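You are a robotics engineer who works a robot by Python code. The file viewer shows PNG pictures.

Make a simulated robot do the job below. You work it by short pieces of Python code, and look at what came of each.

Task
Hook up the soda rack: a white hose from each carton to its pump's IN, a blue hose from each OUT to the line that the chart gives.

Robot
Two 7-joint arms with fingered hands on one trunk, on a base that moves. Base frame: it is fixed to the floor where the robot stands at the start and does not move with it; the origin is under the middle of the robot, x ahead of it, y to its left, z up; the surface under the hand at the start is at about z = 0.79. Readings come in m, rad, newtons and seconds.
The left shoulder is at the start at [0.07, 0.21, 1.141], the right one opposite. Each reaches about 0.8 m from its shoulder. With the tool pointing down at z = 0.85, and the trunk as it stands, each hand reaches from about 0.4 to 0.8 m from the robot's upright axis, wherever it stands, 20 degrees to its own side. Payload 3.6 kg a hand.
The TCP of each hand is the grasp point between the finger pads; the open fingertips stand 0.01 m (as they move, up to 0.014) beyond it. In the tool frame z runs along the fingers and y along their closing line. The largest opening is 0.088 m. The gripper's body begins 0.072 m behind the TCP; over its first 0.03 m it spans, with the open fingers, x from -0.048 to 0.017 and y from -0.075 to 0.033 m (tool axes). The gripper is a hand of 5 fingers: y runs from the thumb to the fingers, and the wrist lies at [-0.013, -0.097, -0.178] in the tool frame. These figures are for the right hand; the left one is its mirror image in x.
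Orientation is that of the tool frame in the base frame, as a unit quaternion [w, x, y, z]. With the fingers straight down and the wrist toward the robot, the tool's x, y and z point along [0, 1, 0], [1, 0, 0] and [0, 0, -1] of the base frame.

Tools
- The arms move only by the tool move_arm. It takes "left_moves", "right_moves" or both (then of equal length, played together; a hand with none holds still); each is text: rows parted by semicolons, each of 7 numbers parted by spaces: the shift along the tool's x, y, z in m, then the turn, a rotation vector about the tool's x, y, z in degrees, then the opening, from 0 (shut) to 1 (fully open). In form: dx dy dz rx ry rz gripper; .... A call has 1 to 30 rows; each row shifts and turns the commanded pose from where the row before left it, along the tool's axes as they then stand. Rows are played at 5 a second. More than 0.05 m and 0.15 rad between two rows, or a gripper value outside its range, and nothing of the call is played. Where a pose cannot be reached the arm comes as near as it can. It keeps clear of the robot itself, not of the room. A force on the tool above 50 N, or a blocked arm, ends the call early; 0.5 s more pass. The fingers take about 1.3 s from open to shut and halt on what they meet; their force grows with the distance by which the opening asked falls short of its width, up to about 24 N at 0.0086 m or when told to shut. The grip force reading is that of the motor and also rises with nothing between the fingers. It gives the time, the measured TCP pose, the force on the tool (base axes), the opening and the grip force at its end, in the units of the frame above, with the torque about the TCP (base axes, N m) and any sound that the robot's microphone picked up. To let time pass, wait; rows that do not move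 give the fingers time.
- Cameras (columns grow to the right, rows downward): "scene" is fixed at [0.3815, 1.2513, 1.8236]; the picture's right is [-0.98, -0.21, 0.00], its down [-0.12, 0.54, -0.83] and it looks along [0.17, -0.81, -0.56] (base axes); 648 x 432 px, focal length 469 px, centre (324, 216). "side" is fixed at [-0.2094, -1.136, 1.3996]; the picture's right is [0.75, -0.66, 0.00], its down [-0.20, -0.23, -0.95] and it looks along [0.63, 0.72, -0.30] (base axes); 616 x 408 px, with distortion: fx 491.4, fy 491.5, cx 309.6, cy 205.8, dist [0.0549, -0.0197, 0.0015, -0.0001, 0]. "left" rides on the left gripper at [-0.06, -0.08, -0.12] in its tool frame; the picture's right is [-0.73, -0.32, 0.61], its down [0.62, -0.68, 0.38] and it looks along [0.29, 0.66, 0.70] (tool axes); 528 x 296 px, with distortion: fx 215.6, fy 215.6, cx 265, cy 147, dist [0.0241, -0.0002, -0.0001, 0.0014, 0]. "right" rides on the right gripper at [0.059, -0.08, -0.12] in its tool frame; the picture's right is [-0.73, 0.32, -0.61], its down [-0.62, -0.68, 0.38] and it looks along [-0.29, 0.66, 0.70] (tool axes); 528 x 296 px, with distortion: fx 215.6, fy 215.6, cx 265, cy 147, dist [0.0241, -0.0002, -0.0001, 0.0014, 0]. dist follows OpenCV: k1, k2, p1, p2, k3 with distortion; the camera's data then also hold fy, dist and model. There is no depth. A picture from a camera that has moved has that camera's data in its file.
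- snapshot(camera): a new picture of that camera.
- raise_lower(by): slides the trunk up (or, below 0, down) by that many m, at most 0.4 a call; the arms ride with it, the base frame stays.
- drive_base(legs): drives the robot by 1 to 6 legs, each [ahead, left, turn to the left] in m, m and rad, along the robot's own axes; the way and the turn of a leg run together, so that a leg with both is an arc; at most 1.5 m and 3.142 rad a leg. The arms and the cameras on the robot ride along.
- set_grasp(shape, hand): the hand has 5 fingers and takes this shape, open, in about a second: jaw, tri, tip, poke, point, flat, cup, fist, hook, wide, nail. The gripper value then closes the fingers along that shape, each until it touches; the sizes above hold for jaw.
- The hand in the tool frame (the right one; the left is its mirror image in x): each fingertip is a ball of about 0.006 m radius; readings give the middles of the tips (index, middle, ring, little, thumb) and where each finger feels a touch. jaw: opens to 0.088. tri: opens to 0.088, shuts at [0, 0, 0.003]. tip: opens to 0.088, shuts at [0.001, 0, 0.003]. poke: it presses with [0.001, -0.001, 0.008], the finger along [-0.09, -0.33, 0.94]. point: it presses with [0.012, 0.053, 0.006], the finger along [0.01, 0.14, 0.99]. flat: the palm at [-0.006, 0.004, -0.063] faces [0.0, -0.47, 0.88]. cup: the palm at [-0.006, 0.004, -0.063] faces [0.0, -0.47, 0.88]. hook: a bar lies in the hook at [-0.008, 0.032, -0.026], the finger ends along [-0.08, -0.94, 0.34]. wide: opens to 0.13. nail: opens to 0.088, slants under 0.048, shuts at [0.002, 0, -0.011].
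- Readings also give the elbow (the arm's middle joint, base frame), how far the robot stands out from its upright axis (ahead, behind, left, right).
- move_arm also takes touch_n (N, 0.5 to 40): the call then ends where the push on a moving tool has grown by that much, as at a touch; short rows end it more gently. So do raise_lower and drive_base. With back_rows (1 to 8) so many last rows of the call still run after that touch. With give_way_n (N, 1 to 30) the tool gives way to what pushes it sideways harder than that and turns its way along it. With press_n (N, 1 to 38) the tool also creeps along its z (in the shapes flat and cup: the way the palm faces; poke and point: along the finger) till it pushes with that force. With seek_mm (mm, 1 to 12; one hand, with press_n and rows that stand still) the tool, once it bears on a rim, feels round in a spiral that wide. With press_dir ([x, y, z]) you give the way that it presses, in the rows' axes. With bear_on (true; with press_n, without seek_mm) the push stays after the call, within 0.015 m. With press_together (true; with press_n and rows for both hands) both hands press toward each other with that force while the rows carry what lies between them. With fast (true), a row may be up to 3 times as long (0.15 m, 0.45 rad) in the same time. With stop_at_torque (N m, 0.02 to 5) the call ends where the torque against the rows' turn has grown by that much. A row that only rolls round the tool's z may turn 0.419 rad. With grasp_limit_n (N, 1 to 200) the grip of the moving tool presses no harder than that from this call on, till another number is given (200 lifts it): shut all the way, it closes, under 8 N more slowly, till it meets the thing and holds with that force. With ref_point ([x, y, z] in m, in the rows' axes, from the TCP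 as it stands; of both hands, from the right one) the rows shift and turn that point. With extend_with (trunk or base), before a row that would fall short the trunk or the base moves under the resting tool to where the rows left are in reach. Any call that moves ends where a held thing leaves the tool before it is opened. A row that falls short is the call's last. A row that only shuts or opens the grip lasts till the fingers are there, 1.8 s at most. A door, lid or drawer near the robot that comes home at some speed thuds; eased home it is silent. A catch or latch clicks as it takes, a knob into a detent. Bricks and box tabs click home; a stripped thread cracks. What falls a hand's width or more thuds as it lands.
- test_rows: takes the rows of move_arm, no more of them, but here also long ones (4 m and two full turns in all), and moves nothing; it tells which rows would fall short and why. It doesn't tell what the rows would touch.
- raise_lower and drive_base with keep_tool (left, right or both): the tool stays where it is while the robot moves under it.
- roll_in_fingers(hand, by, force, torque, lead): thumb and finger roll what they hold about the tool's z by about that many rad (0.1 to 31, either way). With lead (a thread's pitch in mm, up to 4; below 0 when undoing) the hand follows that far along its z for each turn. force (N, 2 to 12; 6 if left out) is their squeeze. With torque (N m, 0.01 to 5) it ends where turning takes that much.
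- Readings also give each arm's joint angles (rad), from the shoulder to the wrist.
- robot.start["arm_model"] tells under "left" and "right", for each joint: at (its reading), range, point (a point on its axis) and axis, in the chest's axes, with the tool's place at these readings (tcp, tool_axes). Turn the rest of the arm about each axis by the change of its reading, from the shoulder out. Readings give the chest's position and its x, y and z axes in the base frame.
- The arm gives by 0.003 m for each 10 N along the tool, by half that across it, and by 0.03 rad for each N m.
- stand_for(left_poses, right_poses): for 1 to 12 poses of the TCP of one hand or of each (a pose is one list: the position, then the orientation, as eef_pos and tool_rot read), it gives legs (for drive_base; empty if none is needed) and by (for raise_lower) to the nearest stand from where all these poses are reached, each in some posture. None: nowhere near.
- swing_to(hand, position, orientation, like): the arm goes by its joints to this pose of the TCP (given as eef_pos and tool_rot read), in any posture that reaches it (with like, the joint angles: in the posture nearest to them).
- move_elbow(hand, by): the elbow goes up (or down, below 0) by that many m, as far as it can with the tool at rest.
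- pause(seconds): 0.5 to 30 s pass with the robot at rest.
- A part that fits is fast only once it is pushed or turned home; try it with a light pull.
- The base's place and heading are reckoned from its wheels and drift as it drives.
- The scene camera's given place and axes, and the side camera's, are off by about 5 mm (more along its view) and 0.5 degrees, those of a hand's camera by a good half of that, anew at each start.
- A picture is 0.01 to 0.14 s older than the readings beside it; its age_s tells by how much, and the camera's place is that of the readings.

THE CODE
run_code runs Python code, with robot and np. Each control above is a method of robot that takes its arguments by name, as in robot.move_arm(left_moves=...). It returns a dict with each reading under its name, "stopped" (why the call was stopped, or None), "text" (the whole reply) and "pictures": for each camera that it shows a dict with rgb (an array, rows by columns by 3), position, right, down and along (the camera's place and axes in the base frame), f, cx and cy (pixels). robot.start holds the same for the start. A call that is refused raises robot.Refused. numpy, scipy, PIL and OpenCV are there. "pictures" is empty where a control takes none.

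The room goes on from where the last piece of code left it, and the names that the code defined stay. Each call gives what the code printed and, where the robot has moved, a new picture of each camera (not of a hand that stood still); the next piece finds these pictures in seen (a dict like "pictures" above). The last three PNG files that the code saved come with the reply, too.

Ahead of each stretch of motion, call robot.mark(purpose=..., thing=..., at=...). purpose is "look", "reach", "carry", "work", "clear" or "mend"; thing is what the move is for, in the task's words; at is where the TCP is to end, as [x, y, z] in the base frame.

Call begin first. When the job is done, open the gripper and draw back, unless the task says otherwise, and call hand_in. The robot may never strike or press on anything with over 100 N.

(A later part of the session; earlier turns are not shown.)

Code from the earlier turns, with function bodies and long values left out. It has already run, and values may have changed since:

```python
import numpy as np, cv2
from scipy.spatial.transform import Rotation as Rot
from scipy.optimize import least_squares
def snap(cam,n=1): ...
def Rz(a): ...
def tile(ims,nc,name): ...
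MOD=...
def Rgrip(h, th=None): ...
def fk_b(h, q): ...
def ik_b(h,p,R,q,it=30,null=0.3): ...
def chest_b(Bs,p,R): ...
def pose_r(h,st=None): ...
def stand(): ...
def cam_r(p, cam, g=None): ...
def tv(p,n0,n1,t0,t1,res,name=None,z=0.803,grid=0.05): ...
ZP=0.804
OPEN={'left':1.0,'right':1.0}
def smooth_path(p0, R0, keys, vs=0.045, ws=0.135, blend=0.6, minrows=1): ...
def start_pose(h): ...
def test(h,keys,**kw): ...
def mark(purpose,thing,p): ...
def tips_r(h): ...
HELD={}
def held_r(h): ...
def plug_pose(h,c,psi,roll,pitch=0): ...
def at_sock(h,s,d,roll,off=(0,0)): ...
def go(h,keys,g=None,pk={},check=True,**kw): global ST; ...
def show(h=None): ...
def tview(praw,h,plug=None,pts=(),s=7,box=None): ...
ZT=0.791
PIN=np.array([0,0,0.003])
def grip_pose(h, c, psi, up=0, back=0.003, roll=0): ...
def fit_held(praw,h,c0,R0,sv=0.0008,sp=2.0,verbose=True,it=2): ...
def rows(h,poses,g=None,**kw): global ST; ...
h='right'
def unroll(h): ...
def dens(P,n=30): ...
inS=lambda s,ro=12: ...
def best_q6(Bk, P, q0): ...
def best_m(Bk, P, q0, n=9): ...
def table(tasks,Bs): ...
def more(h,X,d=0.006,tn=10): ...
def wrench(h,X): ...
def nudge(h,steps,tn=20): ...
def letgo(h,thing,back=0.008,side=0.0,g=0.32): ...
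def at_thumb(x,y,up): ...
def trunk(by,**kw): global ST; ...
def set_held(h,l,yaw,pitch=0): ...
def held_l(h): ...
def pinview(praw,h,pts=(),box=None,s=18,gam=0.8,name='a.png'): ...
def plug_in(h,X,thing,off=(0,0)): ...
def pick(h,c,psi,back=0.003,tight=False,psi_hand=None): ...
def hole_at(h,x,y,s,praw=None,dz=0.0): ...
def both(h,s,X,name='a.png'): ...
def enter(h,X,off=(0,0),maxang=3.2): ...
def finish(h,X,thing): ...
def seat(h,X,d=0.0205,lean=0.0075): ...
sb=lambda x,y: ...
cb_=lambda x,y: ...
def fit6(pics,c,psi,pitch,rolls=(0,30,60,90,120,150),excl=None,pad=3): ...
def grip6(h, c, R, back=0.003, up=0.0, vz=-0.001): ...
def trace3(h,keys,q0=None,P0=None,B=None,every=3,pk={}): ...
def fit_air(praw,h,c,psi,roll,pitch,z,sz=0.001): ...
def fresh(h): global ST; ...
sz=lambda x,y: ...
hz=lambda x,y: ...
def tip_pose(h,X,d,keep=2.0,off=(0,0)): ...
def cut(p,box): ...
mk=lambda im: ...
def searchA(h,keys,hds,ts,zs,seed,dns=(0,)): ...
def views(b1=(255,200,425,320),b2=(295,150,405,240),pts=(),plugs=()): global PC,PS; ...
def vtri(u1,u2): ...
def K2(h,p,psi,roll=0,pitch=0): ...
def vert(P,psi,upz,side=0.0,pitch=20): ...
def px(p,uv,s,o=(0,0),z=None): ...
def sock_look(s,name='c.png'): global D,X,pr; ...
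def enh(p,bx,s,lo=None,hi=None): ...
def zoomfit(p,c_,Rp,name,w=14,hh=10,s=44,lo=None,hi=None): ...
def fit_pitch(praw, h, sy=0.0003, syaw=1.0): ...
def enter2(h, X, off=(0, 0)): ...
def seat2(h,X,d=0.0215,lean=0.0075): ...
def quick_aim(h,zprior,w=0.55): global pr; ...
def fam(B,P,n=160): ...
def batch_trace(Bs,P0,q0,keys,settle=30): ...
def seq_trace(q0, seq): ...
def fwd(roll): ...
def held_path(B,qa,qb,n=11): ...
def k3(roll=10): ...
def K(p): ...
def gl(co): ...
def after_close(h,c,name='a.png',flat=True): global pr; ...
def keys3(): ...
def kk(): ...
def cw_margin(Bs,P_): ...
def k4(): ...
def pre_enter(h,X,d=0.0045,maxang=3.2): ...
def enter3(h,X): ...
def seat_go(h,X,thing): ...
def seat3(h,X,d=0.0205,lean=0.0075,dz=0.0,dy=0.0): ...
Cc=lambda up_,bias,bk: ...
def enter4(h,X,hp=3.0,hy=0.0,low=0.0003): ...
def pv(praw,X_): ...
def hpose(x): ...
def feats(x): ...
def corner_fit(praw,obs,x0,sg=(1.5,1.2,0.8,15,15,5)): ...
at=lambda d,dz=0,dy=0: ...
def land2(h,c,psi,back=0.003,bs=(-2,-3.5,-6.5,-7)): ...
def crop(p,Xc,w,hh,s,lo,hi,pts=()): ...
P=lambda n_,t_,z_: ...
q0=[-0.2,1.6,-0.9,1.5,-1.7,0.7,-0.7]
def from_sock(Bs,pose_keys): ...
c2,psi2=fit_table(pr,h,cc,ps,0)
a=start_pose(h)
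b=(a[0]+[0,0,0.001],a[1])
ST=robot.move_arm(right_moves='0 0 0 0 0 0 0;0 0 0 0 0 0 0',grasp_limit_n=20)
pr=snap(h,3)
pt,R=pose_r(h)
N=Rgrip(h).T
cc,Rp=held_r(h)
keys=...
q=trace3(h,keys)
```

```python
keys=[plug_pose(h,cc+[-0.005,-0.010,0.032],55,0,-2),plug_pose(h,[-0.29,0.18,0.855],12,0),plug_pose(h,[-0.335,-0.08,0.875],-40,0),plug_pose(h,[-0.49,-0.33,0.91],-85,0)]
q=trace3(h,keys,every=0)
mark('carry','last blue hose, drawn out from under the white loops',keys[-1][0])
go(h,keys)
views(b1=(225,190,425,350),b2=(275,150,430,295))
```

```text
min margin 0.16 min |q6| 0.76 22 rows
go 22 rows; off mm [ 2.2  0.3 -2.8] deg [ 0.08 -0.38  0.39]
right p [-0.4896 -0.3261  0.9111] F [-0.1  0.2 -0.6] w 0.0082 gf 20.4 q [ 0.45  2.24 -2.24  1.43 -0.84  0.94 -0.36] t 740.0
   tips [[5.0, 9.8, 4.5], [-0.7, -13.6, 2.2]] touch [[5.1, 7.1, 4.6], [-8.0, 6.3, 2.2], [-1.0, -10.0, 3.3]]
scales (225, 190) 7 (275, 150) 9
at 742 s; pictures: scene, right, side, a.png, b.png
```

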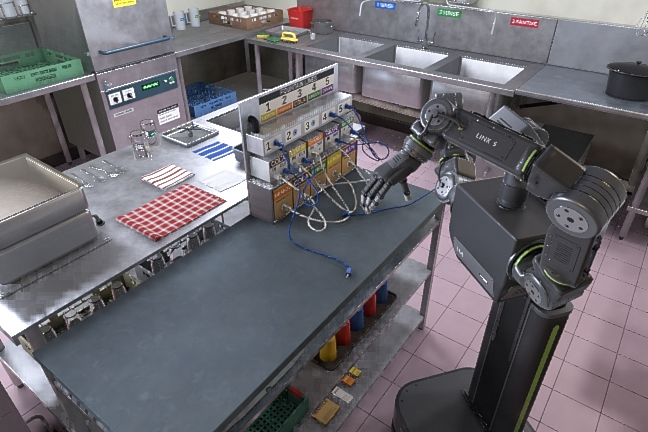

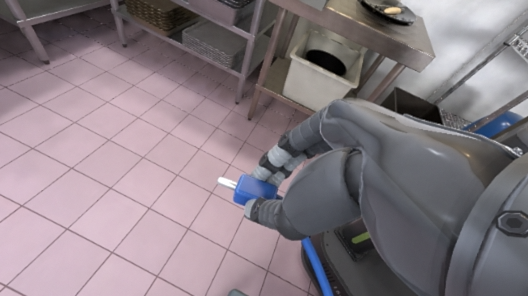

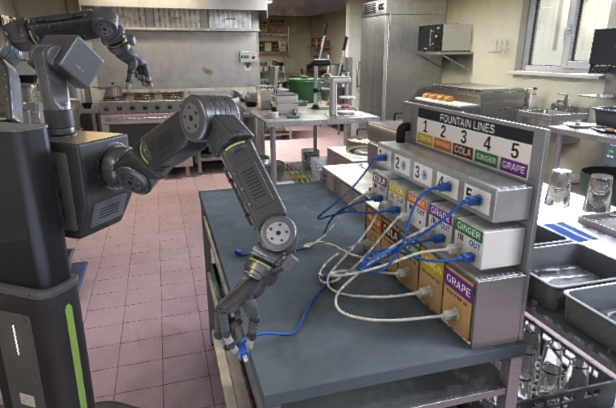

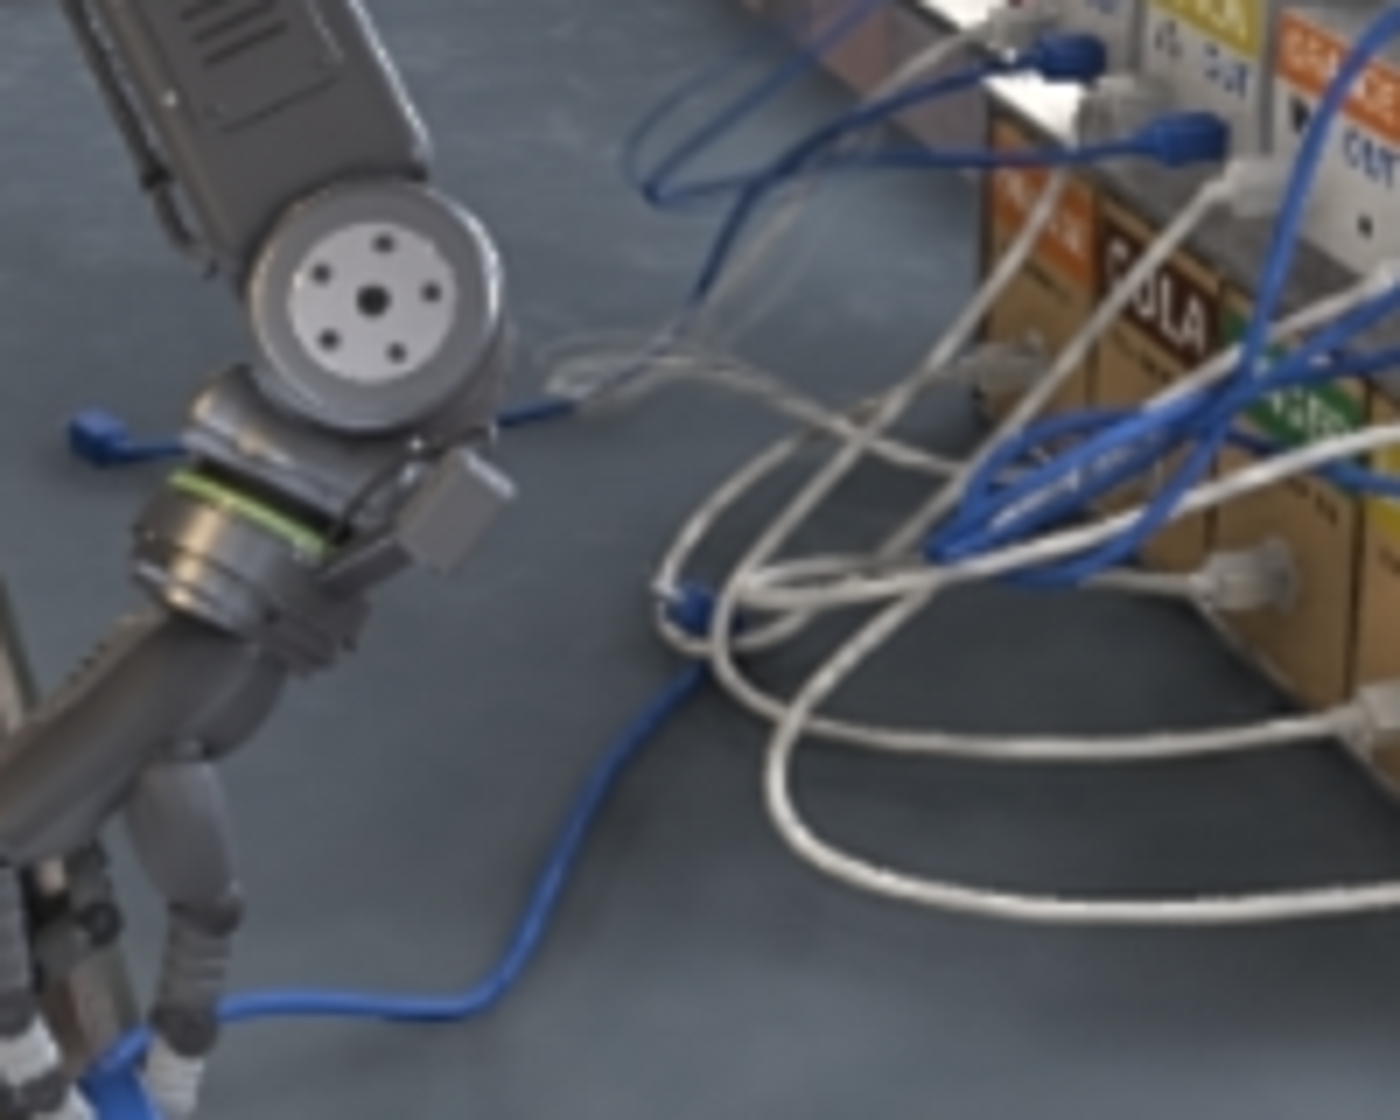

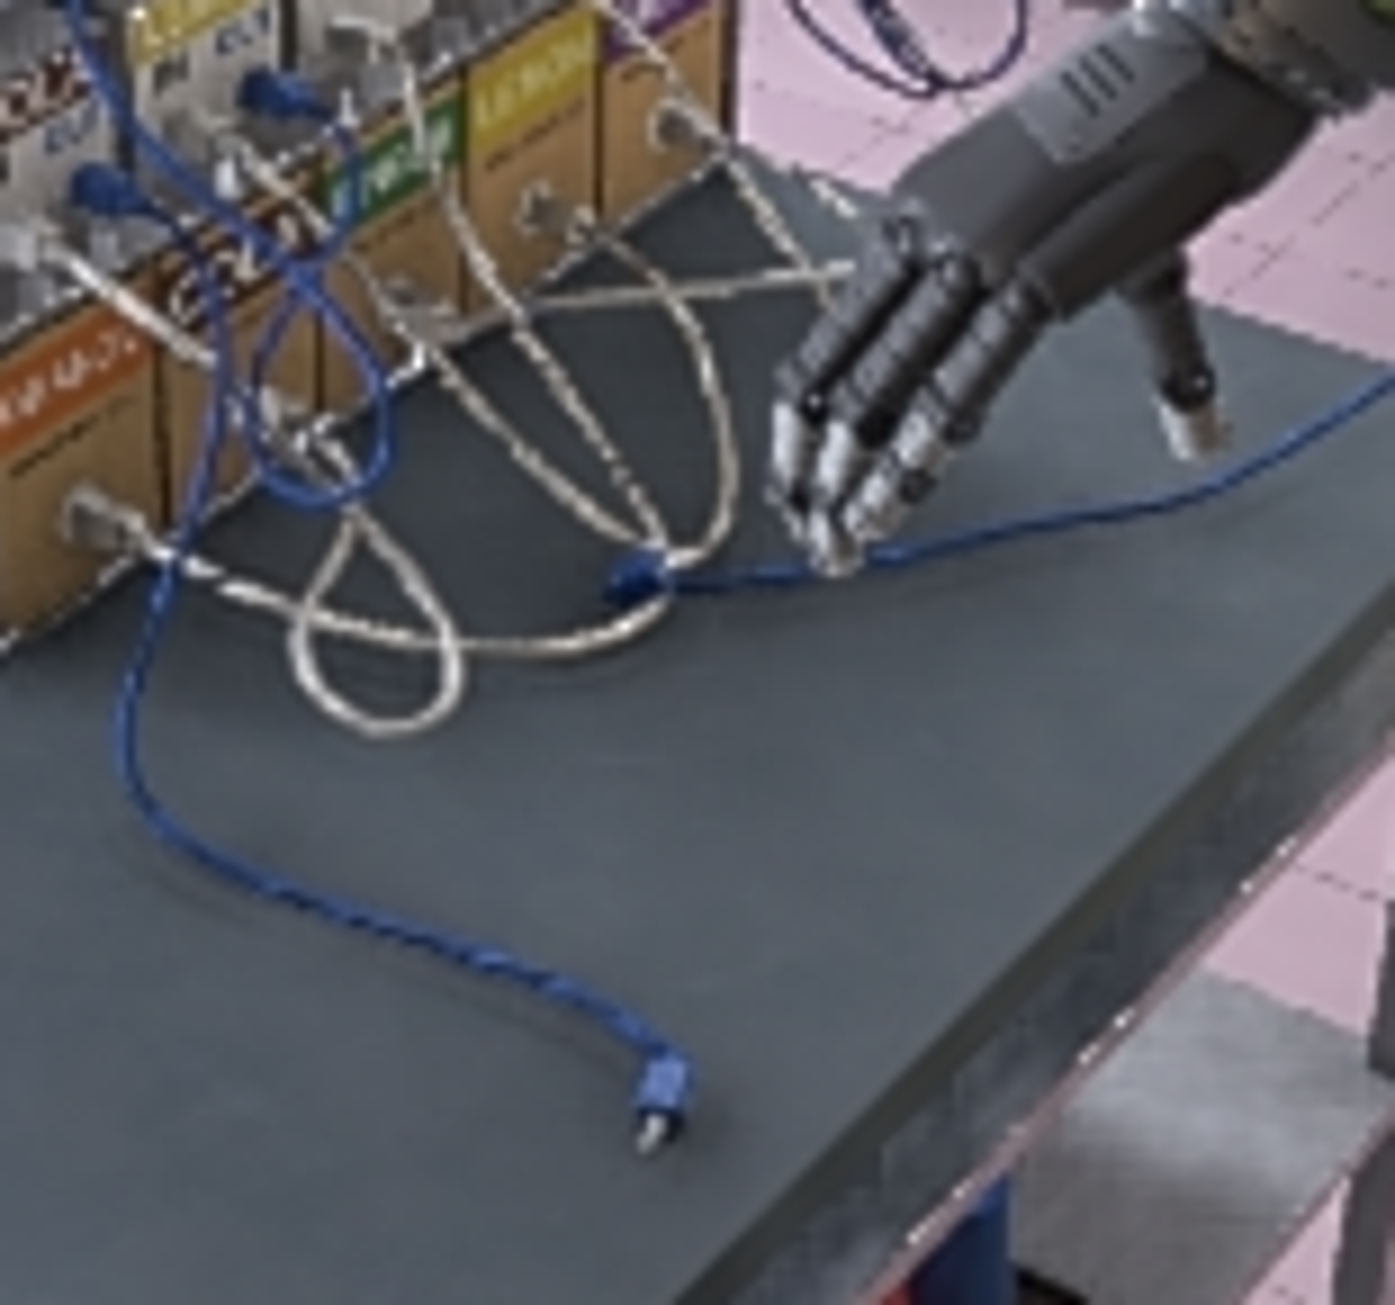

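```python
for far in ([-0.62,-0.38,0.90],[-0.67,-0.36,0.90],[-0.72,-0.33,0.90],[-0.70,-0.38,0.93],[-0.66,-0.42,0.95]):
    for ps in (-85,-105,-125):
        P_=plug_pose(h,far,ps,0); p0,R0=start_pose(h); q=np.array([ST[h+'_joint angles']]); mm=9
        for p_,R_ in smooth_path(p0,R0,[P_]):
            pc,Rc_=chest_b(np.array([stand()]),p_,R_); q,m,_=ik_b(h,pc,Rc_,q,it=10,null=0.15); mm=min(mm,m[0])
        print(far,ps,round(mm,2),q[0].round(2),test(h,[P_])[:70])
```

```text
[-0.62, -0.38, 0.9] -85 -0.09 [ 0.75  2.4  -2.57  1.43 -1.03  0.8  -0.44] every row is in reach
[-0.62, -0.38, 0.9] -105 0.0 [ 0.95  2.41 -2.55  1.16 -0.97  1.19 -0.32] every row is in reach
[-0.62, -0.38, 0.9] -125 -0.63 [ 1.19  2.36 -2.57  0.77 -0.89  1.41 -0.23] right hand would fall short: row 6, 7 (row 6: joint 3, 6 at its end (1
[-0.67, -0.36, 0.9] -85 -0.43 [ 0.72  2.49 -2.57  1.59 -1.15  0.69 -0.36] every row is in reach
[-0.67, -0.36, 0.9] -105 -0.15 [ 0.88  2.51 -2.57  1.36 -1.01  1.07 -0.28] every row is in reach
[-0.67, -0.36, 0.9] -125 -0.04 [ 1.07  2.5  -2.57  1.06 -0.93  1.41 -0.17] every row is in reach
[-0.72, -0.33, 0.9] -85 -1.01 [ 0.62  2.5  -2.57  1.78 -1.2   0.49 -0.28] every row is in reach
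[-0.72, -0.33, 0.9] -105 -0.45 [ 0.8   2.57 -2.57  1.57 -1.08  0.92 -0.23] every row is in reach
[-0.72, -0.33, 0.9] -125 -0.34 [ 0.95  2.57 -2.57  1.32 -0.94  1.25 -0.13] every row is in reach
[-0.7, -0.38, 0.93] -85 -0.51 [ 0.75  2.57 -2.57  1.52 -1.16  0.75 -0.49] every row is in reach
[-0.7, -0.38, 0.93] -105 -0.18 [ 0.89  2.57 -2.57  1.28 -1.03  1.11 -0.4 ] every row is in reach
[-0.7, -0.38, 0.93] -125 -0.23 [ 1.08  2.54 -2.57  0.95 -0.95  1.41 -0.29] right hand would fall short: row 7 (row 7: joint 2, 3, 6 at its end (1
[-0.66, -0.42, 0.95] -85 0.0 [ 0.84  2.56 -2.56  1.25 -1.09  0.93 -0.64] every row is in reach
[-0.66, -0.42, 0.95] -105 0.02 [ 1.03  2.51 -2.53  0.95 -1.05  1.31 -0.52] every row is in reach
[-0.66, -0.42, 0.95] -125 -1.29 [ 1.39  2.36 -2.57  0.28 -1.13  1.41 -0.54] right hand would fall short: row 5, 6, 7 (row 5: joint 3, 6 at its end
at 742 s; pictures: scene, side
```

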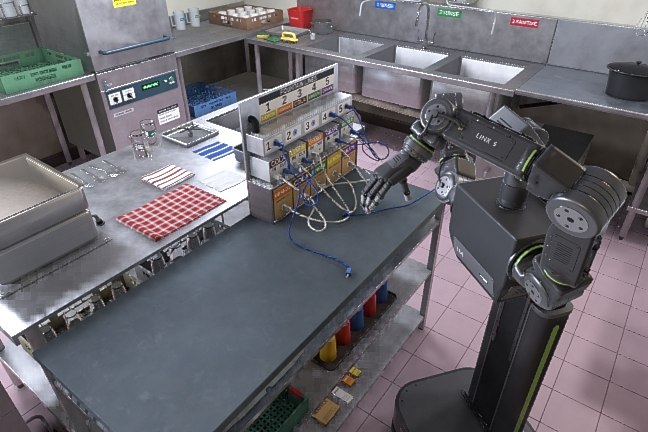

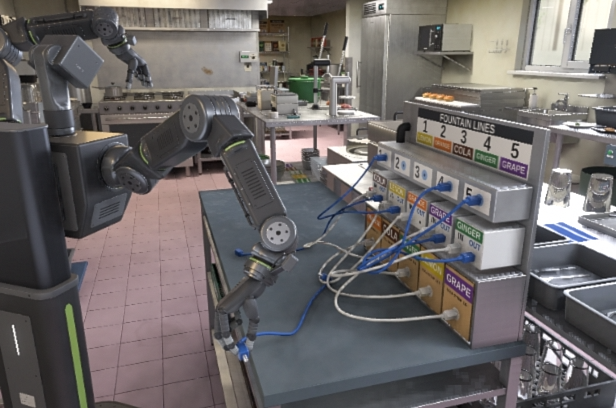

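```python
P_=plug_pose(h,[-0.645,-0.41,0.94],-96,0)
mark('carry','last blue hose, drawn out from under the white loops',P_[0])
go(h,[P_],pk=dict(vs=0.03))
PS=cam_r(snap('side',1),'side'); PC=cam_r(snap('scene',1),'scene')
tile([tv(PS,-0.48,0.0,-0.35,0.25,0.0007,z=0.798),tv(PC,-0.48,0.0,-0.35,0.25,0.0007,z=0.798)],2,'c.png')
```

```text
go 7 rows; off mm [ 4.5 -3.  -4. ] deg [-0.15 -0.17  0.4 ]
right p [-0.6415 -0.409   0.9399] F [-0.  -0.2 -0.5] w 0.0082 gf 20.2 q [ 0.9   2.48 -2.56  1.14 -1.    1.1  -0.54] t 744.1
   tips [[5.0, 8.6, 4.5], [-1.6, -14.6, 1.7]] touch [[4.9, 6.0, 4.1], [-7.8, 6.6, 2.6], [-2.5, -10.3, 1.9]]
  EXTRA: ['heard: thud']
at 744 s; pictures: scene, right, side, c.png
```

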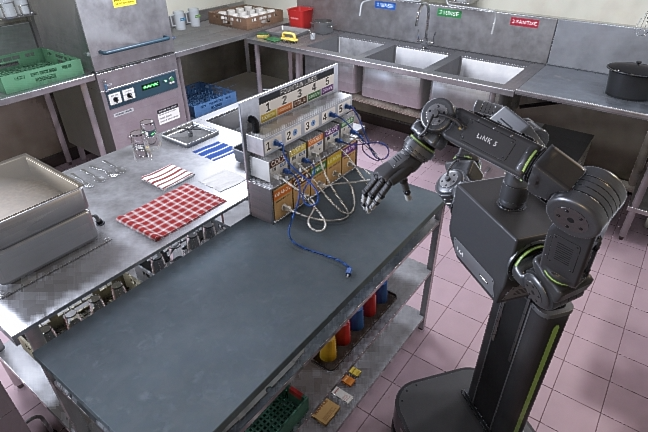

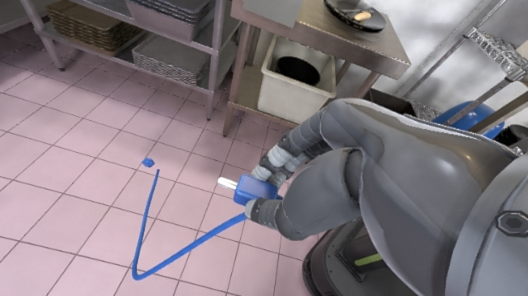

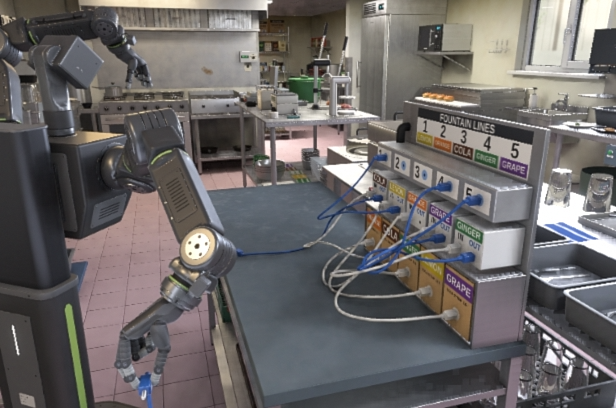

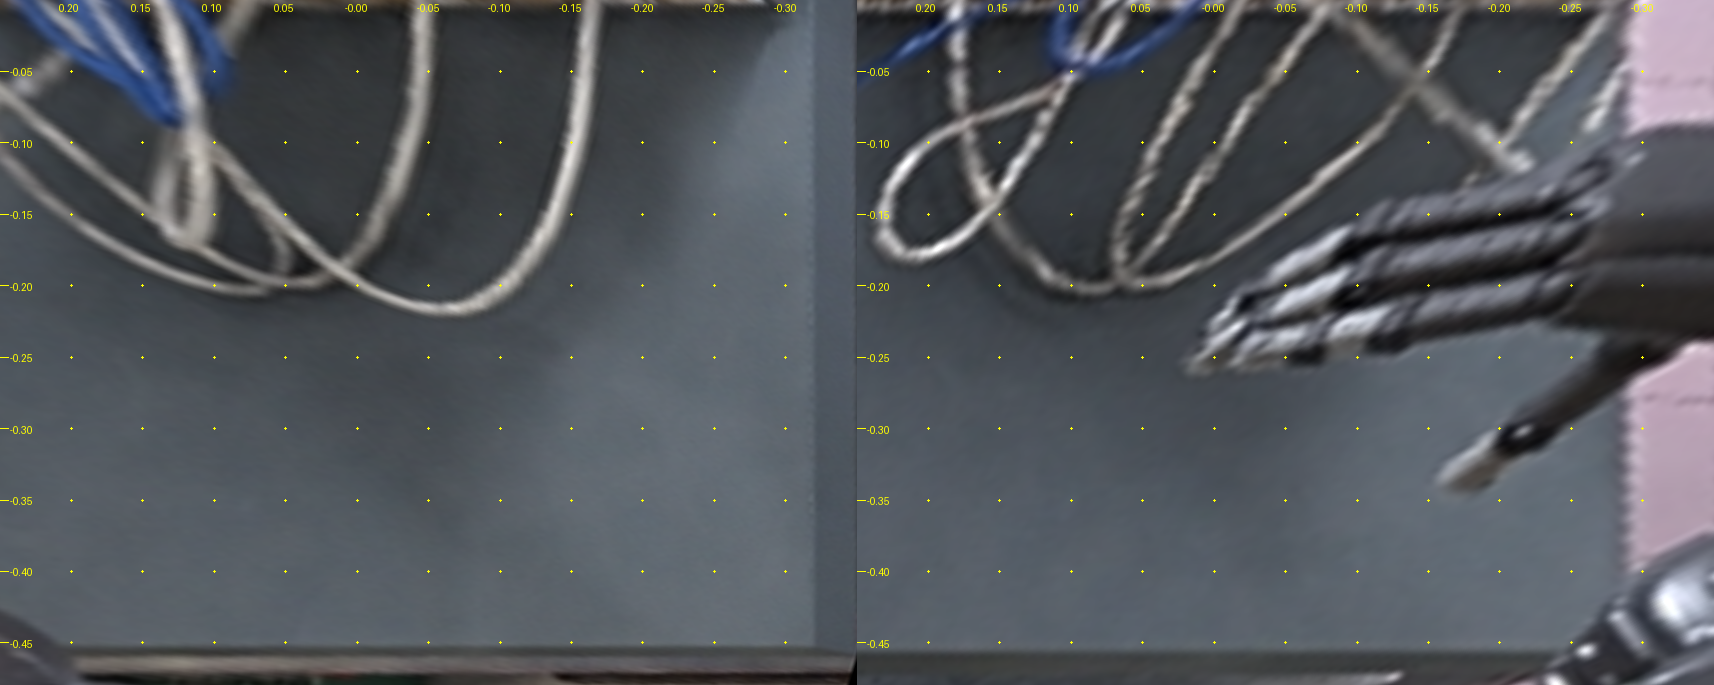

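```python
ims=[]
for i in range(3):
    pr=snap(h,1); ims.append(enh(pr,(60,100,330,296),3)); 
tile(ims,2,'a.png'); PS=snap('side',1); enh(PS,(60,280,260,408),6).save('b.png')
```

```text
at 749 s; pictures: a.png, b.png
```

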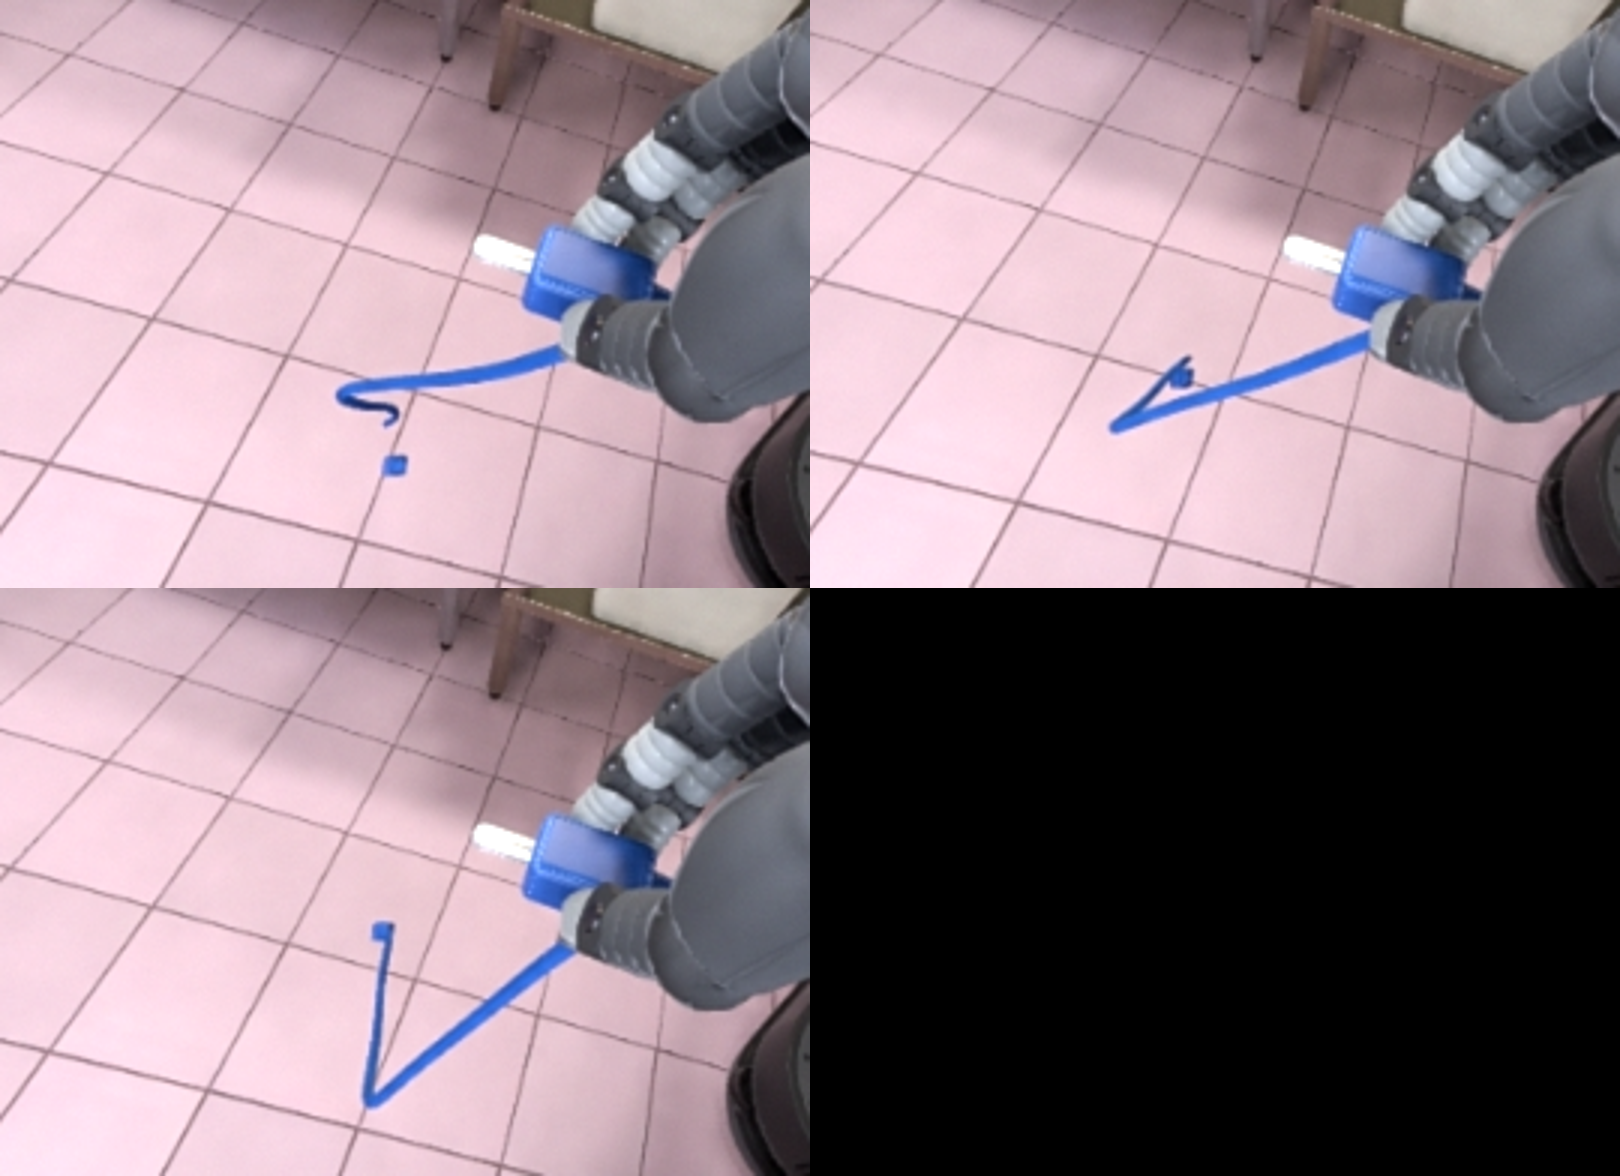

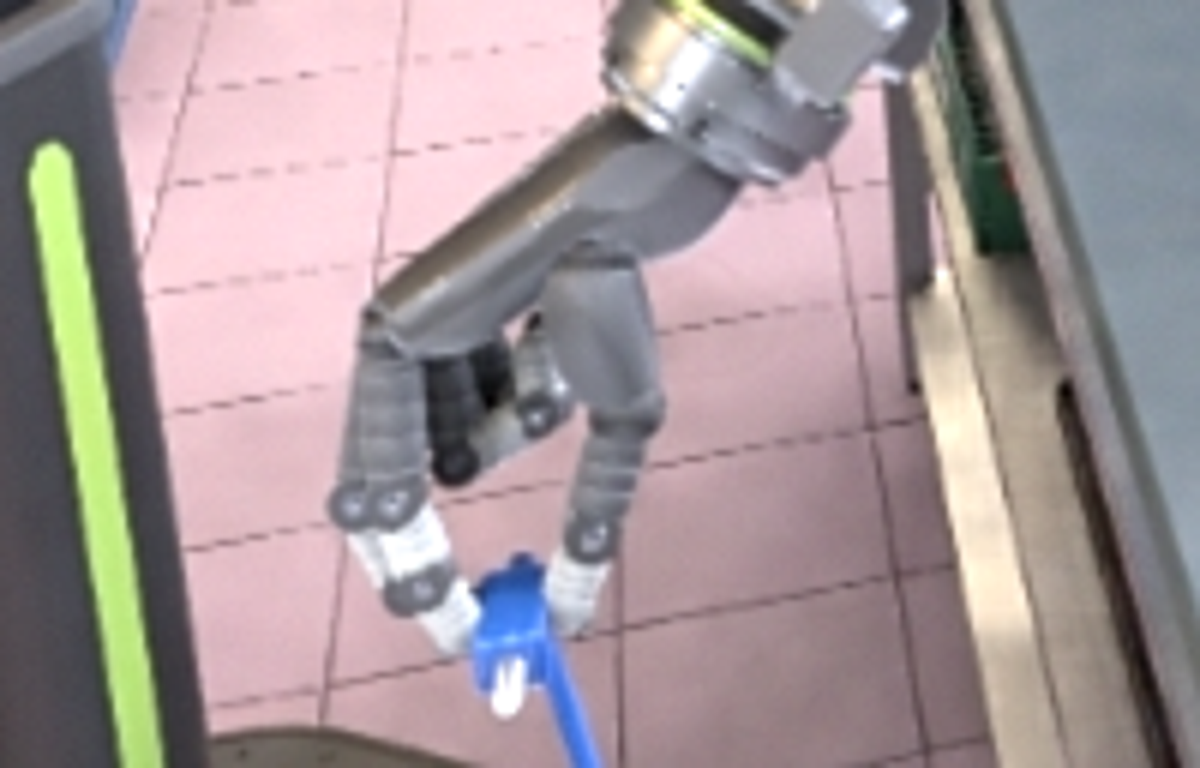

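```python
B=stand().copy(); print(B); B[3]=1.40
rng=MOD[h]['rng']; Rb=Rz(B[2]); o=np.array([B[0],B[1],B[3]])
def plug_fk(q):
    x,R,pts,_=fk_b(h,np.array([q])); return o+Rb@(x[0]+R[0]@HELD[h][0]),Rb@R[0]@HELD[h][1],o+pts[0]@Rb.T
def solve_free(cp,qp,w=0.25):
    def f(q):
        cc,Rp,pts=plug_fk(q); mg=np.minimum(q-rng[:,0],rng[:,1]-q)
        return np.r_[(cc-cp)*100,(q-qp)*w,np.maximum(0,0.35-mg)*6,max(0,0.1-Rp[2,0])*4,max(0,0.5-q[5])*3,max(0,0.6-q[3])*3,Rp[2,1]*0.5]
    return least_squares(f,qp).x
def ypr(Rp): return np.degrees(Rot.from_matrix(Rp).as_euler('ZYX')).round(0)
q=np.array(ST[h+'_joint angles']); WP=[]
for cp in ([-0.62,-0.39,1.32],[-0.57,-0.35,1.42],[-0.42,-0.22,1.43],[-0.30,-0.02,1.43],[-0.27,0.19,1.42],[-0.24,0.16,1.30],[-0.18,0.10,1.17]):
    q=solve_free(np.array(cp),q); cc,Rp,pts=plug_fk(q); WP.append((cc,Rp,q)); print(cc.round(3),ypr(Rp),q.round(2),'elbow',pts[3].round(2))
```

```text
[-0.8521  0.2519  0.926   1.1199]
[-0.618 -0.388  1.32 ] [-87. -40. -21.] [ 0.35  2.27 -2.4   1.6  -1.44  1.06  0.44] elbow [-0.5  -0.03  1.56]
[-0.57 -0.35  1.42] [-102.  -65.   -7.] [-0.19  2.22 -2.15  1.63 -1.14  1.06  0.69] elbow [-0.43  0.04  1.57]
[-0.42  -0.222  1.43 ] [154.  -5. 131.] [-0.84  2.35 -1.52  1.59 -0.9   1.14  2.4 ] elbow [-0.37  0.15  1.53]
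[-0.295 -0.02   1.427] [-126.    3.   79.] [ 0.63  2.7  -0.83  2.19 -1.5   1.37  1.84] elbow [-0.61 -0.02  1.63]
[-0.269  0.191  1.42 ] [-4. -5. 85.] [ 1.61  2.37 -1.13  2.17 -1.09  1.13 -0.36] elbow [-0.58 -0.12  1.4 ]
[-0.24  0.16  1.3 ] [79. -6. 19.] [ 1.25  2.24 -1.2   2.   -1.39  1.07 -1.96] elbow [-0.53 -0.1   1.46]
[-0.18  0.1   1.17] [77. -6. 11.] [ 1.29  2.17 -1.67  1.82 -1.62  0.59 -2.04] elbow [-0.52 -0.1   1.44]
at 749 s; pictures: none, as the robot has not moved
```

```python
def grid_ik(B,cp,oris,seeds):
    Rp=Rot.from_euler('ZYX',oris,degrees=True).as_matrix(); Rt=Rp@HELD[h][1].T; pt=np.array(cp)-Rt@HELD[h][0]
    Rb=Rz(B[2]); o=np.array([B[0],B[1],B[3]]); pc=(pt-o)@Rb; Rc_=Rb.T@Rt
    best=np.full(len(oris),-9.); qb=np.zeros((len(oris),7))
    for s in seeds:
        q,m,_=ik_b(h,pc,Rc_,np.tile(s,(len(oris),1)),it=30,null=0.15); m=np.where(q[:,5]>0.3,m,-9); k=m>best; best[k]=m[k]; qb[k]=q[k]
    return best,qb
pc_,Rc__=chest_b(np.array([B]),*plug_pose(h,[-0.3,0,1.2],0,0)); P__=plug_pose(h,[-0.3,0,1.2],0,0); print(pc_,(P__[0]-o)@Rb)
oris=np.array([[y,p,r] for y in range(-105,91,15) for p in (0,-20,-40,-60,-75) for r in (-30,0,30)],float)
seeds=[[0.3,2.2,-2.2,1.6,-1.3,1.0,0.4],[0.2,2.0,-1.2,1.9,-1.6,0.9,0.0],[1.0,1.6,-1.5,1.9,-1.6,0.9,-0.3]]
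CP=[[-0.56,-0.34,1.42],[-0.42,-0.2,1.42],[-0.30,-0.02,1.42],[-0.27,0.19,1.41],[-0.23,0.15,1.28],[-0.17,0.09,1.15]]
RES=[grid_ik(B,cp,oris,seeds) for cp in CP]
for cp,(m,qb) in zip(CP,RES):
    print(cp)
    for i in np.argsort(-m)[:6]: print('   ',oris[i],m[i].round(2),qb[i].round(1))
```

```text
[[ 0.1271 -0.5905 -0.1961]] [ 0.1271 -0.5905 -0.1961]
[-0.56, -0.34, 1.42]
    [-105.  -75.    0.] 0.44 [-0.5  2.1 -2.   1.7 -1.1  1.   0.9]
    [-75. -75. -30.] 0.43 [-0.5  2.1 -2.   1.7 -1.2  1.   1. ]
    [-60. -75. -30.] 0.42 [-0.5  2.1 -2.   1.9 -1.7  0.8  1.4]
    [-45. -75. -30.] 0.42 [-0.5  2.1 -2.1  2.1 -2.2  0.9  1.9]
    [-75. -60. -30.] 0.39 [-0.5  2.2 -2.   1.8 -1.2  0.9  0.7]
    [-90. -75.   0.] 0.37 [-0.5  2.2 -2.   1.9 -1.6  0.8  1.4]
[-0.42, -0.2, 1.42]
    [-105.  -75.    0.] 0.1 [-0.9  2.4 -1.5  1.7 -0.8  1.3  0.8]
    [-75. -75. -30.] 0.08 [-0.9  2.4 -1.4  1.7 -0.9  1.3  0.8]
    [-75. -60. -30.] 0.08 [-0.8  2.5 -1.5  1.8 -0.9  1.3  0.5]
    [-60. -75. -30.] 0.06 [-0.7  2.5 -1.4  2.  -1.2  1.2  1.1]
    [-105.  -60.    0.] 0.06 [-0.7  2.5 -1.6  1.7 -0.7  1.3  0.5]
    [-15. -75. -30.] 0.05 [-0.7  2.5 -1.6  2.5 -2.5  1.2  2.2]
[-0.3, -0.02, 1.42]
    [ 75. -75.  30.] 0.01 [ 1.9  2.6 -1.4  1.4 -0.4  1.4 -2.6]
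    [ 75. -60.  30.] -0.04 [ 1.7  2.5 -1.4  1.4 -0.4  1.4 -2.7]
    [ 75. -40.  30.] -0.05 [ 1.4  2.6 -1.3  1.4 -0.5  1.4 -2.7]
    [ 75. -20.  30.] -0.06 [ 1.1  2.6 -1.2  1.5 -0.6  1.4 -2.7]
    [ 90. -20.   0.] -0.1 [ 1.7  2.6 -1.1  1.7 -1.1  1.4 -2.7]
    [90.  0.  0.] -0.12 [ 1.5  2.6 -1.   1.8 -1.2  1.4 -2.7]
[-0.27, 0.19, 1.41]
    [ 90. -60.  30.] 0.3 [ 1.9  2.3 -1.5  1.8 -0.6  1.1 -2.4]
    [ 90. -40.  30.] 0.27 [ 1.4  2.2 -1.2  1.8 -0.7  1.1 -2.4]
    [ 75. -20.  30.] 0.25 [ 1.1  2.3 -0.9  1.9 -0.9  1.2 -1.9]
    [ 90. -75.  30.] 0.24 [ 2.1  2.3 -1.7  1.8 -0.5  1.  -2.5]
    [ 75. -40.  30.] 0.23 [ 1.5  2.3 -1.2  2.  -0.9  1.  -2. ]
    [90.  0.  0.] 0.22 [ 1.2  2.3 -0.8  2.2 -1.4  1.1 -2. ]
[-0.23, 0.15, 1.28]
    [90.  0. 30.] 0.37 [ 0.8  2.2 -1.   1.7 -1.   1.  -2.4]
    [ 90. -20.  30.] 0.36 [ 1.2  2.2 -1.4  1.7 -0.8  1.1 -2.6]
    [75.  0. 30.] 0.34 [ 0.9  2.2 -1.1  1.8 -1.2  1.1 -2. ]
    [60.  0. 30.] 0.32 [ 0.9  2.2 -1.1  1.9 -1.3  1.1 -1.7]
    [ 75. -20.  30.] 0.31 [ 1.3  2.3 -1.4  1.8 -1.   0.9 -2.2]
    [ 90. -40.  30.] 0.3 [ 0.4  2.2 -1.4  1.6  0.5  1.   2.7]
[-0.17, 0.09, 1.15]
    [75.  0. 30.] 0.58 [ 0.8  2.  -1.4  1.5 -1.   0.8 -2.4]
    [60.  0. 30.] 0.55 [ 1.   2.  -1.5  1.6 -1.3  0.8 -1.9]
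    [45.  0. 30.] 0.52 [ 1.   2.1 -1.5  1.7 -1.5  0.8 -1.5]
    [15.  0. 30.] 0.51 [ 0.9  2.1 -1.4  1.8 -1.7  0.9 -0.7]
    [30.  0. 30.] 0.5 [ 0.9  2.1 -1.5  1.8 -1.6  0.8 -1.1]
    [-30.   0.  30.] 0.48 [ 0.2  2.1 -0.9  1.8 -1.5  0.9  0.2]
at 749 s; pictures: none, as the robot has not moved
```

```python
HB=HELD[h]
for hd in (1.15,1.25,1.35,1.45):
  for bn,bt in ((-0.852,0.252),(-0.83,0.22)):
    out=[]
    Bs=np.array([[bn,bt,hd,z] for z in (1.40,1.30)])
    for s in ('O3','L2','L3'):
        pc,Rc_=chest_b(Bs,*at_sock(h,s,0.0,8)); q3,m3,_=ik_b(h,pc,Rc_,np.tile(q0,(len(Bs),1)),it=35,null=0.15); out.append((s,m3.round(2).tolist(),q3[:,5].round(2).tolist()))
    m4,_=cw_margin(Bs,grip_pose(h,np.array([-0.39,0.35,ZP]),112)); m5,_=cw_margin(Bs,grip_pose(h,np.array([-0.35,0.08,ZP]),165))
    print(hd,bn,bt,out,'B4',m4.round(2),'B2',m5.round(2))
oris=np.array([[y,p,r] for y in range(-120,-29,10) for p in (-45,-60,-75) for r in (-30,-15,0)],float)
for az in (-65,-55,-48,-42,-36):
    for r_ in (0.56,0.62,0.68):
        cp=[B[0]+r_*np.cos(np.radians(az)),B[1]+r_*np.sin(np.radians(az)),1.43]; m,qb=grid_ik(B,cp,oris,seeds[:1]); i=np.argmax(m); print(az,r_,np.round(cp,2),oris[i],m[i].round(2),qb[i].round(1))
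```

```text
1.15 -0.852 0.252 [('O3', [-0.55, 0.08], [0.9, 0.86]), ('L2', [0.21, 0.4], [1.2, 1.01]), ('L3', [-0.1, 0.27], [0.98, 0.94])] B4 [0.56 0.42] B2 [-0.22  0.19]
1.15 -0.83 0.22 [('O3', [-0.1, 0.55], [0.8, 0.71]), ('L2', [0.22, 0.43], [1.2, 0.99]), ('L3', [0.49, 0.58], [0.82, 0.84])] B4 [0.46 0.31] B2 [0.11 0.32]
1.25 -0.852 0.252 [('O3', [-0.75, -0.09], [0.85, 0.8]), ('L2', [0.36, 0.48], [0.97, 0.93]), ('L3', [-0.06, 0.16], [0.89, 0.91])] B4 [0.54 0.45] B2 [-0.27  0.08]
1.25 -0.83 0.22 [('O3', [-0.08, 0.5], [0.77, 0.6]), ('L2', [0.52, 0.52], [0.89, 0.89]), ('L3', [0.44, 0.59], [0.69, 0.77])] B4 [0.48 0.37] B2 [-0.05  0.18]
1.35 -0.852 0.252 [('O3', [-0.48, -0.22], [0.58, 0.78]), ('L2', [0.3, 0.48], [0.82, 0.87]), ('L3', [-0.25, -0.08], [0.92, 1.01])] B4 [0.45 0.36] B2 [-0.36  0.01]
1.35 -0.83 0.22 [('O3', [-0.18, 0.4], [0.61, 0.55]), ('L2', [0.6, 0.55], [0.75, 0.81]), ('L3', [0.35, 0.51], [0.63, 0.75])] B4 [0.44 0.34] B2 [-0.14  0.08]
1.45 -0.852 0.252 [('O3', [-0.85, -0.54], [0.66, 0.93]), ('L2', [0.16, 0.39], [0.77, 0.85]), ('L3', [-0.56, -0.32], [0.89, 1.05])] B4 [0.37 0.26] B2 [-0.48 -0.22]
1.45 -0.83 0.22 [('O3', [-0.38, 0.24], [0.61, 0.65]), ('L2', [0.55, 0.57], [0.66, 0.77]), ('L3', [0.17, 0.36], [0.72, 0.79])] B4 [0.37 0.26] B2 [-0.24  0.02]
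-65 0.56 [-0.62 -0.26  1.43] [-90. -75. -30.] 0.35 [-0.7  2.2 -1.9  2.  -1.   1.1  0.9]
-65 0.62 [-0.59 -0.31  1.43] [-80. -75. -30.] 0.43 [-0.6  2.1 -2.   1.8 -1.2  1.   1. ]
-65 0.68 [-0.56 -0.36  1.43] [-70. -75. -30.] 0.49 [-0.5  2.1 -2.1  1.7 -1.3  0.9  1. ]
-55 0.56 [-0.53 -0.21  1.43] [-100.  -75.  -15.] 0.17 [-0.8  2.4 -1.6  2.  -0.9  1.2  0.8]
-55 0.62 [-0.5  -0.26  1.43] [-110.  -75.    0.] 0.24 [-0.7  2.3 -1.7  1.7 -0.9  1.2  0.8]
-55 0.68 [-0.46 -0.31  1.43] [-100.  -75.    0.] 0.32 [-0.6  2.2 -1.7  1.6 -1.   1.1  0.8]
-48 0.56 [-0.48 -0.16  1.43] [-100.  -75.  -15.] 0.07 [-0.9  2.5 -1.5  1.9 -0.7  1.3  0.7]
-48 0.62 [-0.44 -0.21  1.43] [-90. -75. -15.] 0.13 [-0.9  2.4 -1.5  1.8 -0.9  1.3  0.8]
-48 0.68 [-0.4  -0.25  1.43] [-80. -75. -15.] 0.21 [-0.8  2.4 -1.5  1.7 -1.1  1.2  0.8]
-42 0.56 [-0.44 -0.12  1.43] [-100.  -75.  -15.] -0.16 [-1.   2.6 -1.4  1.8 -0.6  1.4  0.6]
-42 0.62 [-0.39 -0.16  1.43] [-70. -75. -30.] 0.02 [-0.9  2.5 -1.4  1.8 -0.9  1.4  0.8]
-42 0.68 [-0.35 -0.2   1.43] [-60. -75. -30.] 0.1 [-0.9  2.5 -1.4  1.7 -1.1  1.3  0.8]
-36 0.56 [-0.4  -0.08  1.43] [-100.  -75.  -15.] -0.68 [-1.1  2.6 -1.3  1.8 -0.5  1.4  0.5]
-36 0.62 [-0.35 -0.11  1.43] [-90. -75. -15.] -0.34 [-1.1  2.6 -1.3  1.6 -0.6  1.4  0.6]
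-36 0.68 [-0.3  -0.15  1.43] [-90. -75.   0.] 0.01 [-0.9  2.6 -1.3  1.6 -0.9  1.4  0.7]
at 749 s; pictures: none, as the robot has not moved
```

```python
def margin_at(Bs,P_,sds=([0.3,1.6,-1.4,1.2,-0.5,0.7,0.8],[0.0,1.7,-1.2,1.4,-1.3,0.7,0.0],[0.1,1.75,-2.0,1.6,1.6,1.0,0.9])):
    best=np.full(len(Bs),-9.); qb=np.zeros((len(Bs),7)); pc,Rc_=chest_b(Bs,*P_)
    for s in sds:
        q,m,_=ik_b(h,pc,Rc_,np.tile(s,(len(Bs),1)),it=35,null=0.15); m=np.where(q[:,5]>0.2,m,-9); k=m>best; best[k]=m[k]; qb[k]=q[k]
    return best,qb
Bs=np.array([[B[0],B[1],B[2],z] for z in (1.12,1.2,1.3,1.4)])
for s in ('O3','L2','L3'):
    m,q=margin_at(Bs,at_sock(h,s,0.0,8),[q0]); print(s,m.round(2),q[:,5].round(2))
for t_ in (-0.2,-0.14,-0.07,0.0):
    for ps in (200,230,260):
        m,q=margin_at(Bs[:3],grip_pose(h,np.array([-0.31,t_,ZP]),ps)); print(t_,ps,m.round(2),q[:,5].round(2),q[:,3].round(2))
m,q=margin_at(Bs,grip_pose(h,np.array([-0.39,0.35,ZP]),112)); print('B4',m.round(2))
```

```text
O3 [ 0.36  0.38  0.15 -0.42] [1.05 1.01 1.1  1.02]
L2 [0.02 0.18 0.11 0.14] [1.4  1.23 1.09 1.28]
L3 [-0.08  0.2   0.15 -0.11] [1.38 1.16 1.03 1.07]
-0.2 200 [-1.97 -1.52 -1.21] [1.41 1.41 1.31] [0.34 0.38 0.46]
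-0.2 230 [-1.56 -0.86 -0.82] [1.41 1.4  1.41] [0.28 0.38 0.18]
-0.2 260 [ 0.04 -0.07 -0.38] [1.38 1.41 1.27] [0.88 0.5  0.38]
-0.14 200 [-2.07 -1.29 -0.96] [1.41 1.41 1.33] [0.22 0.38 0.44]
-0.14 230 [-1.07 -0.82 -0.75] [1.41 1.41 1.39] [0.64 0.43 0.44]
-0.14 260 [ 0.1   0.05 -0.15] [1.32 1.36 1.35] [1.14 0.89 0.38]
-0.07 200 [-0.81 -1.28 -0.63] [1.41 1.41 1.37] [0.79 0.31 0.49]
-0.07 230 [-0.38 -0.49 -0.49] [1.41 1.41 1.41] [1.01 0.72 0.52]
-0.07 260 [0.12 0.02 0.08] [1.3  1.4  1.33] [1.33 1.12 0.57]
0.0 200 [-0.08 -0.09 -0.41] [1.41 1.41 1.41] [1.12 0.86 0.38]
0.0 230 [-0.08 -0.24 -0.63] [1.41 1.41 1.41] [1.22 0.99 0.27]
0.0 260 [ 0.11 -0.17  0.1 ] [1.3  1.41 1.31] [1.45 1.25 0.81]
B4 [ 0.   -0.07  0.23  0.47]
at 749 s; pictures: none, as the robot has not moved
```

```python
HI=plug_pose(h,[B[0]+0.60*np.cos(np.radians(-60)),B[1]+0.60*np.sin(np.radians(-60)),1.43],-100,-10,-72)
mark('mend','hanging end of the last blue hose, back onto the table',HI[0])
trunk(1.398-stand()[3])
keys=[plug_pose(h,[-0.62,-0.37,1.33],-95,-8,-40),HI]
q=trace3(h,keys); print(HI[0]); go(h,keys,pk=dict(vs=0.03))
```

```text
right p [-0.6415 -0.4078  1.2185] F [ 0.4  0.3 -0.9] w 0.008 gf 19.9 q [ 0.9   2.48 -2.56  1.14 -1.01  1.1  -0.53] t 753.4
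   tips [[5.0, 8.6, 4.5], [-1.6, -14.6, 1.7]] touch [[4.7, 6.2, 4.4], [-9.7, 7.5, 3.1], [-2.0, -9.5, 2.9]]
[-0.852  0.252  0.926  1.397]
   0.08 [-0.63 -0.39  1.27] [ 0.54  2.41 -2.49  1.48 -1.1   0.9  -0.08]
   0.21 [-0.62 -0.36  1.33] [ 0.04  2.24 -2.35  1.72 -1.13  0.75  0.38]
   0.3 [-0.58 -0.3   1.39] [-0.47  2.26 -1.97  1.87 -1.07  0.91  0.72]
   0.26 [-0.55 -0.26  1.43] [-0.65  2.31 -1.83  1.89 -1.    1.03  0.82]
  min margin 0.04 min |q6| 0.75 11 rows
[-0.5519 -0.2626  1.4276]
go 12 rows; off mm [-0.7 -0.   1. ] deg [ 0.   -0.09 -0.22]
right p [-0.5526 -0.2626  1.4286] F [ 0.2  0.9 -0.3] w 0.008 gf 19.8 q [-0.47  2.34 -1.88  1.9  -1.13  1.14  0.89] t 757.4
   tips [[5.0, 8.6, 4.5], [-1.6, -14.6, 1.7]] touch [[5.0, 5.9, 3.3], [-8.5, 7.3, 3.0], [-2.1, -10.5, 2.8]]
at 757 s; pictures: scene, right, left, side
```

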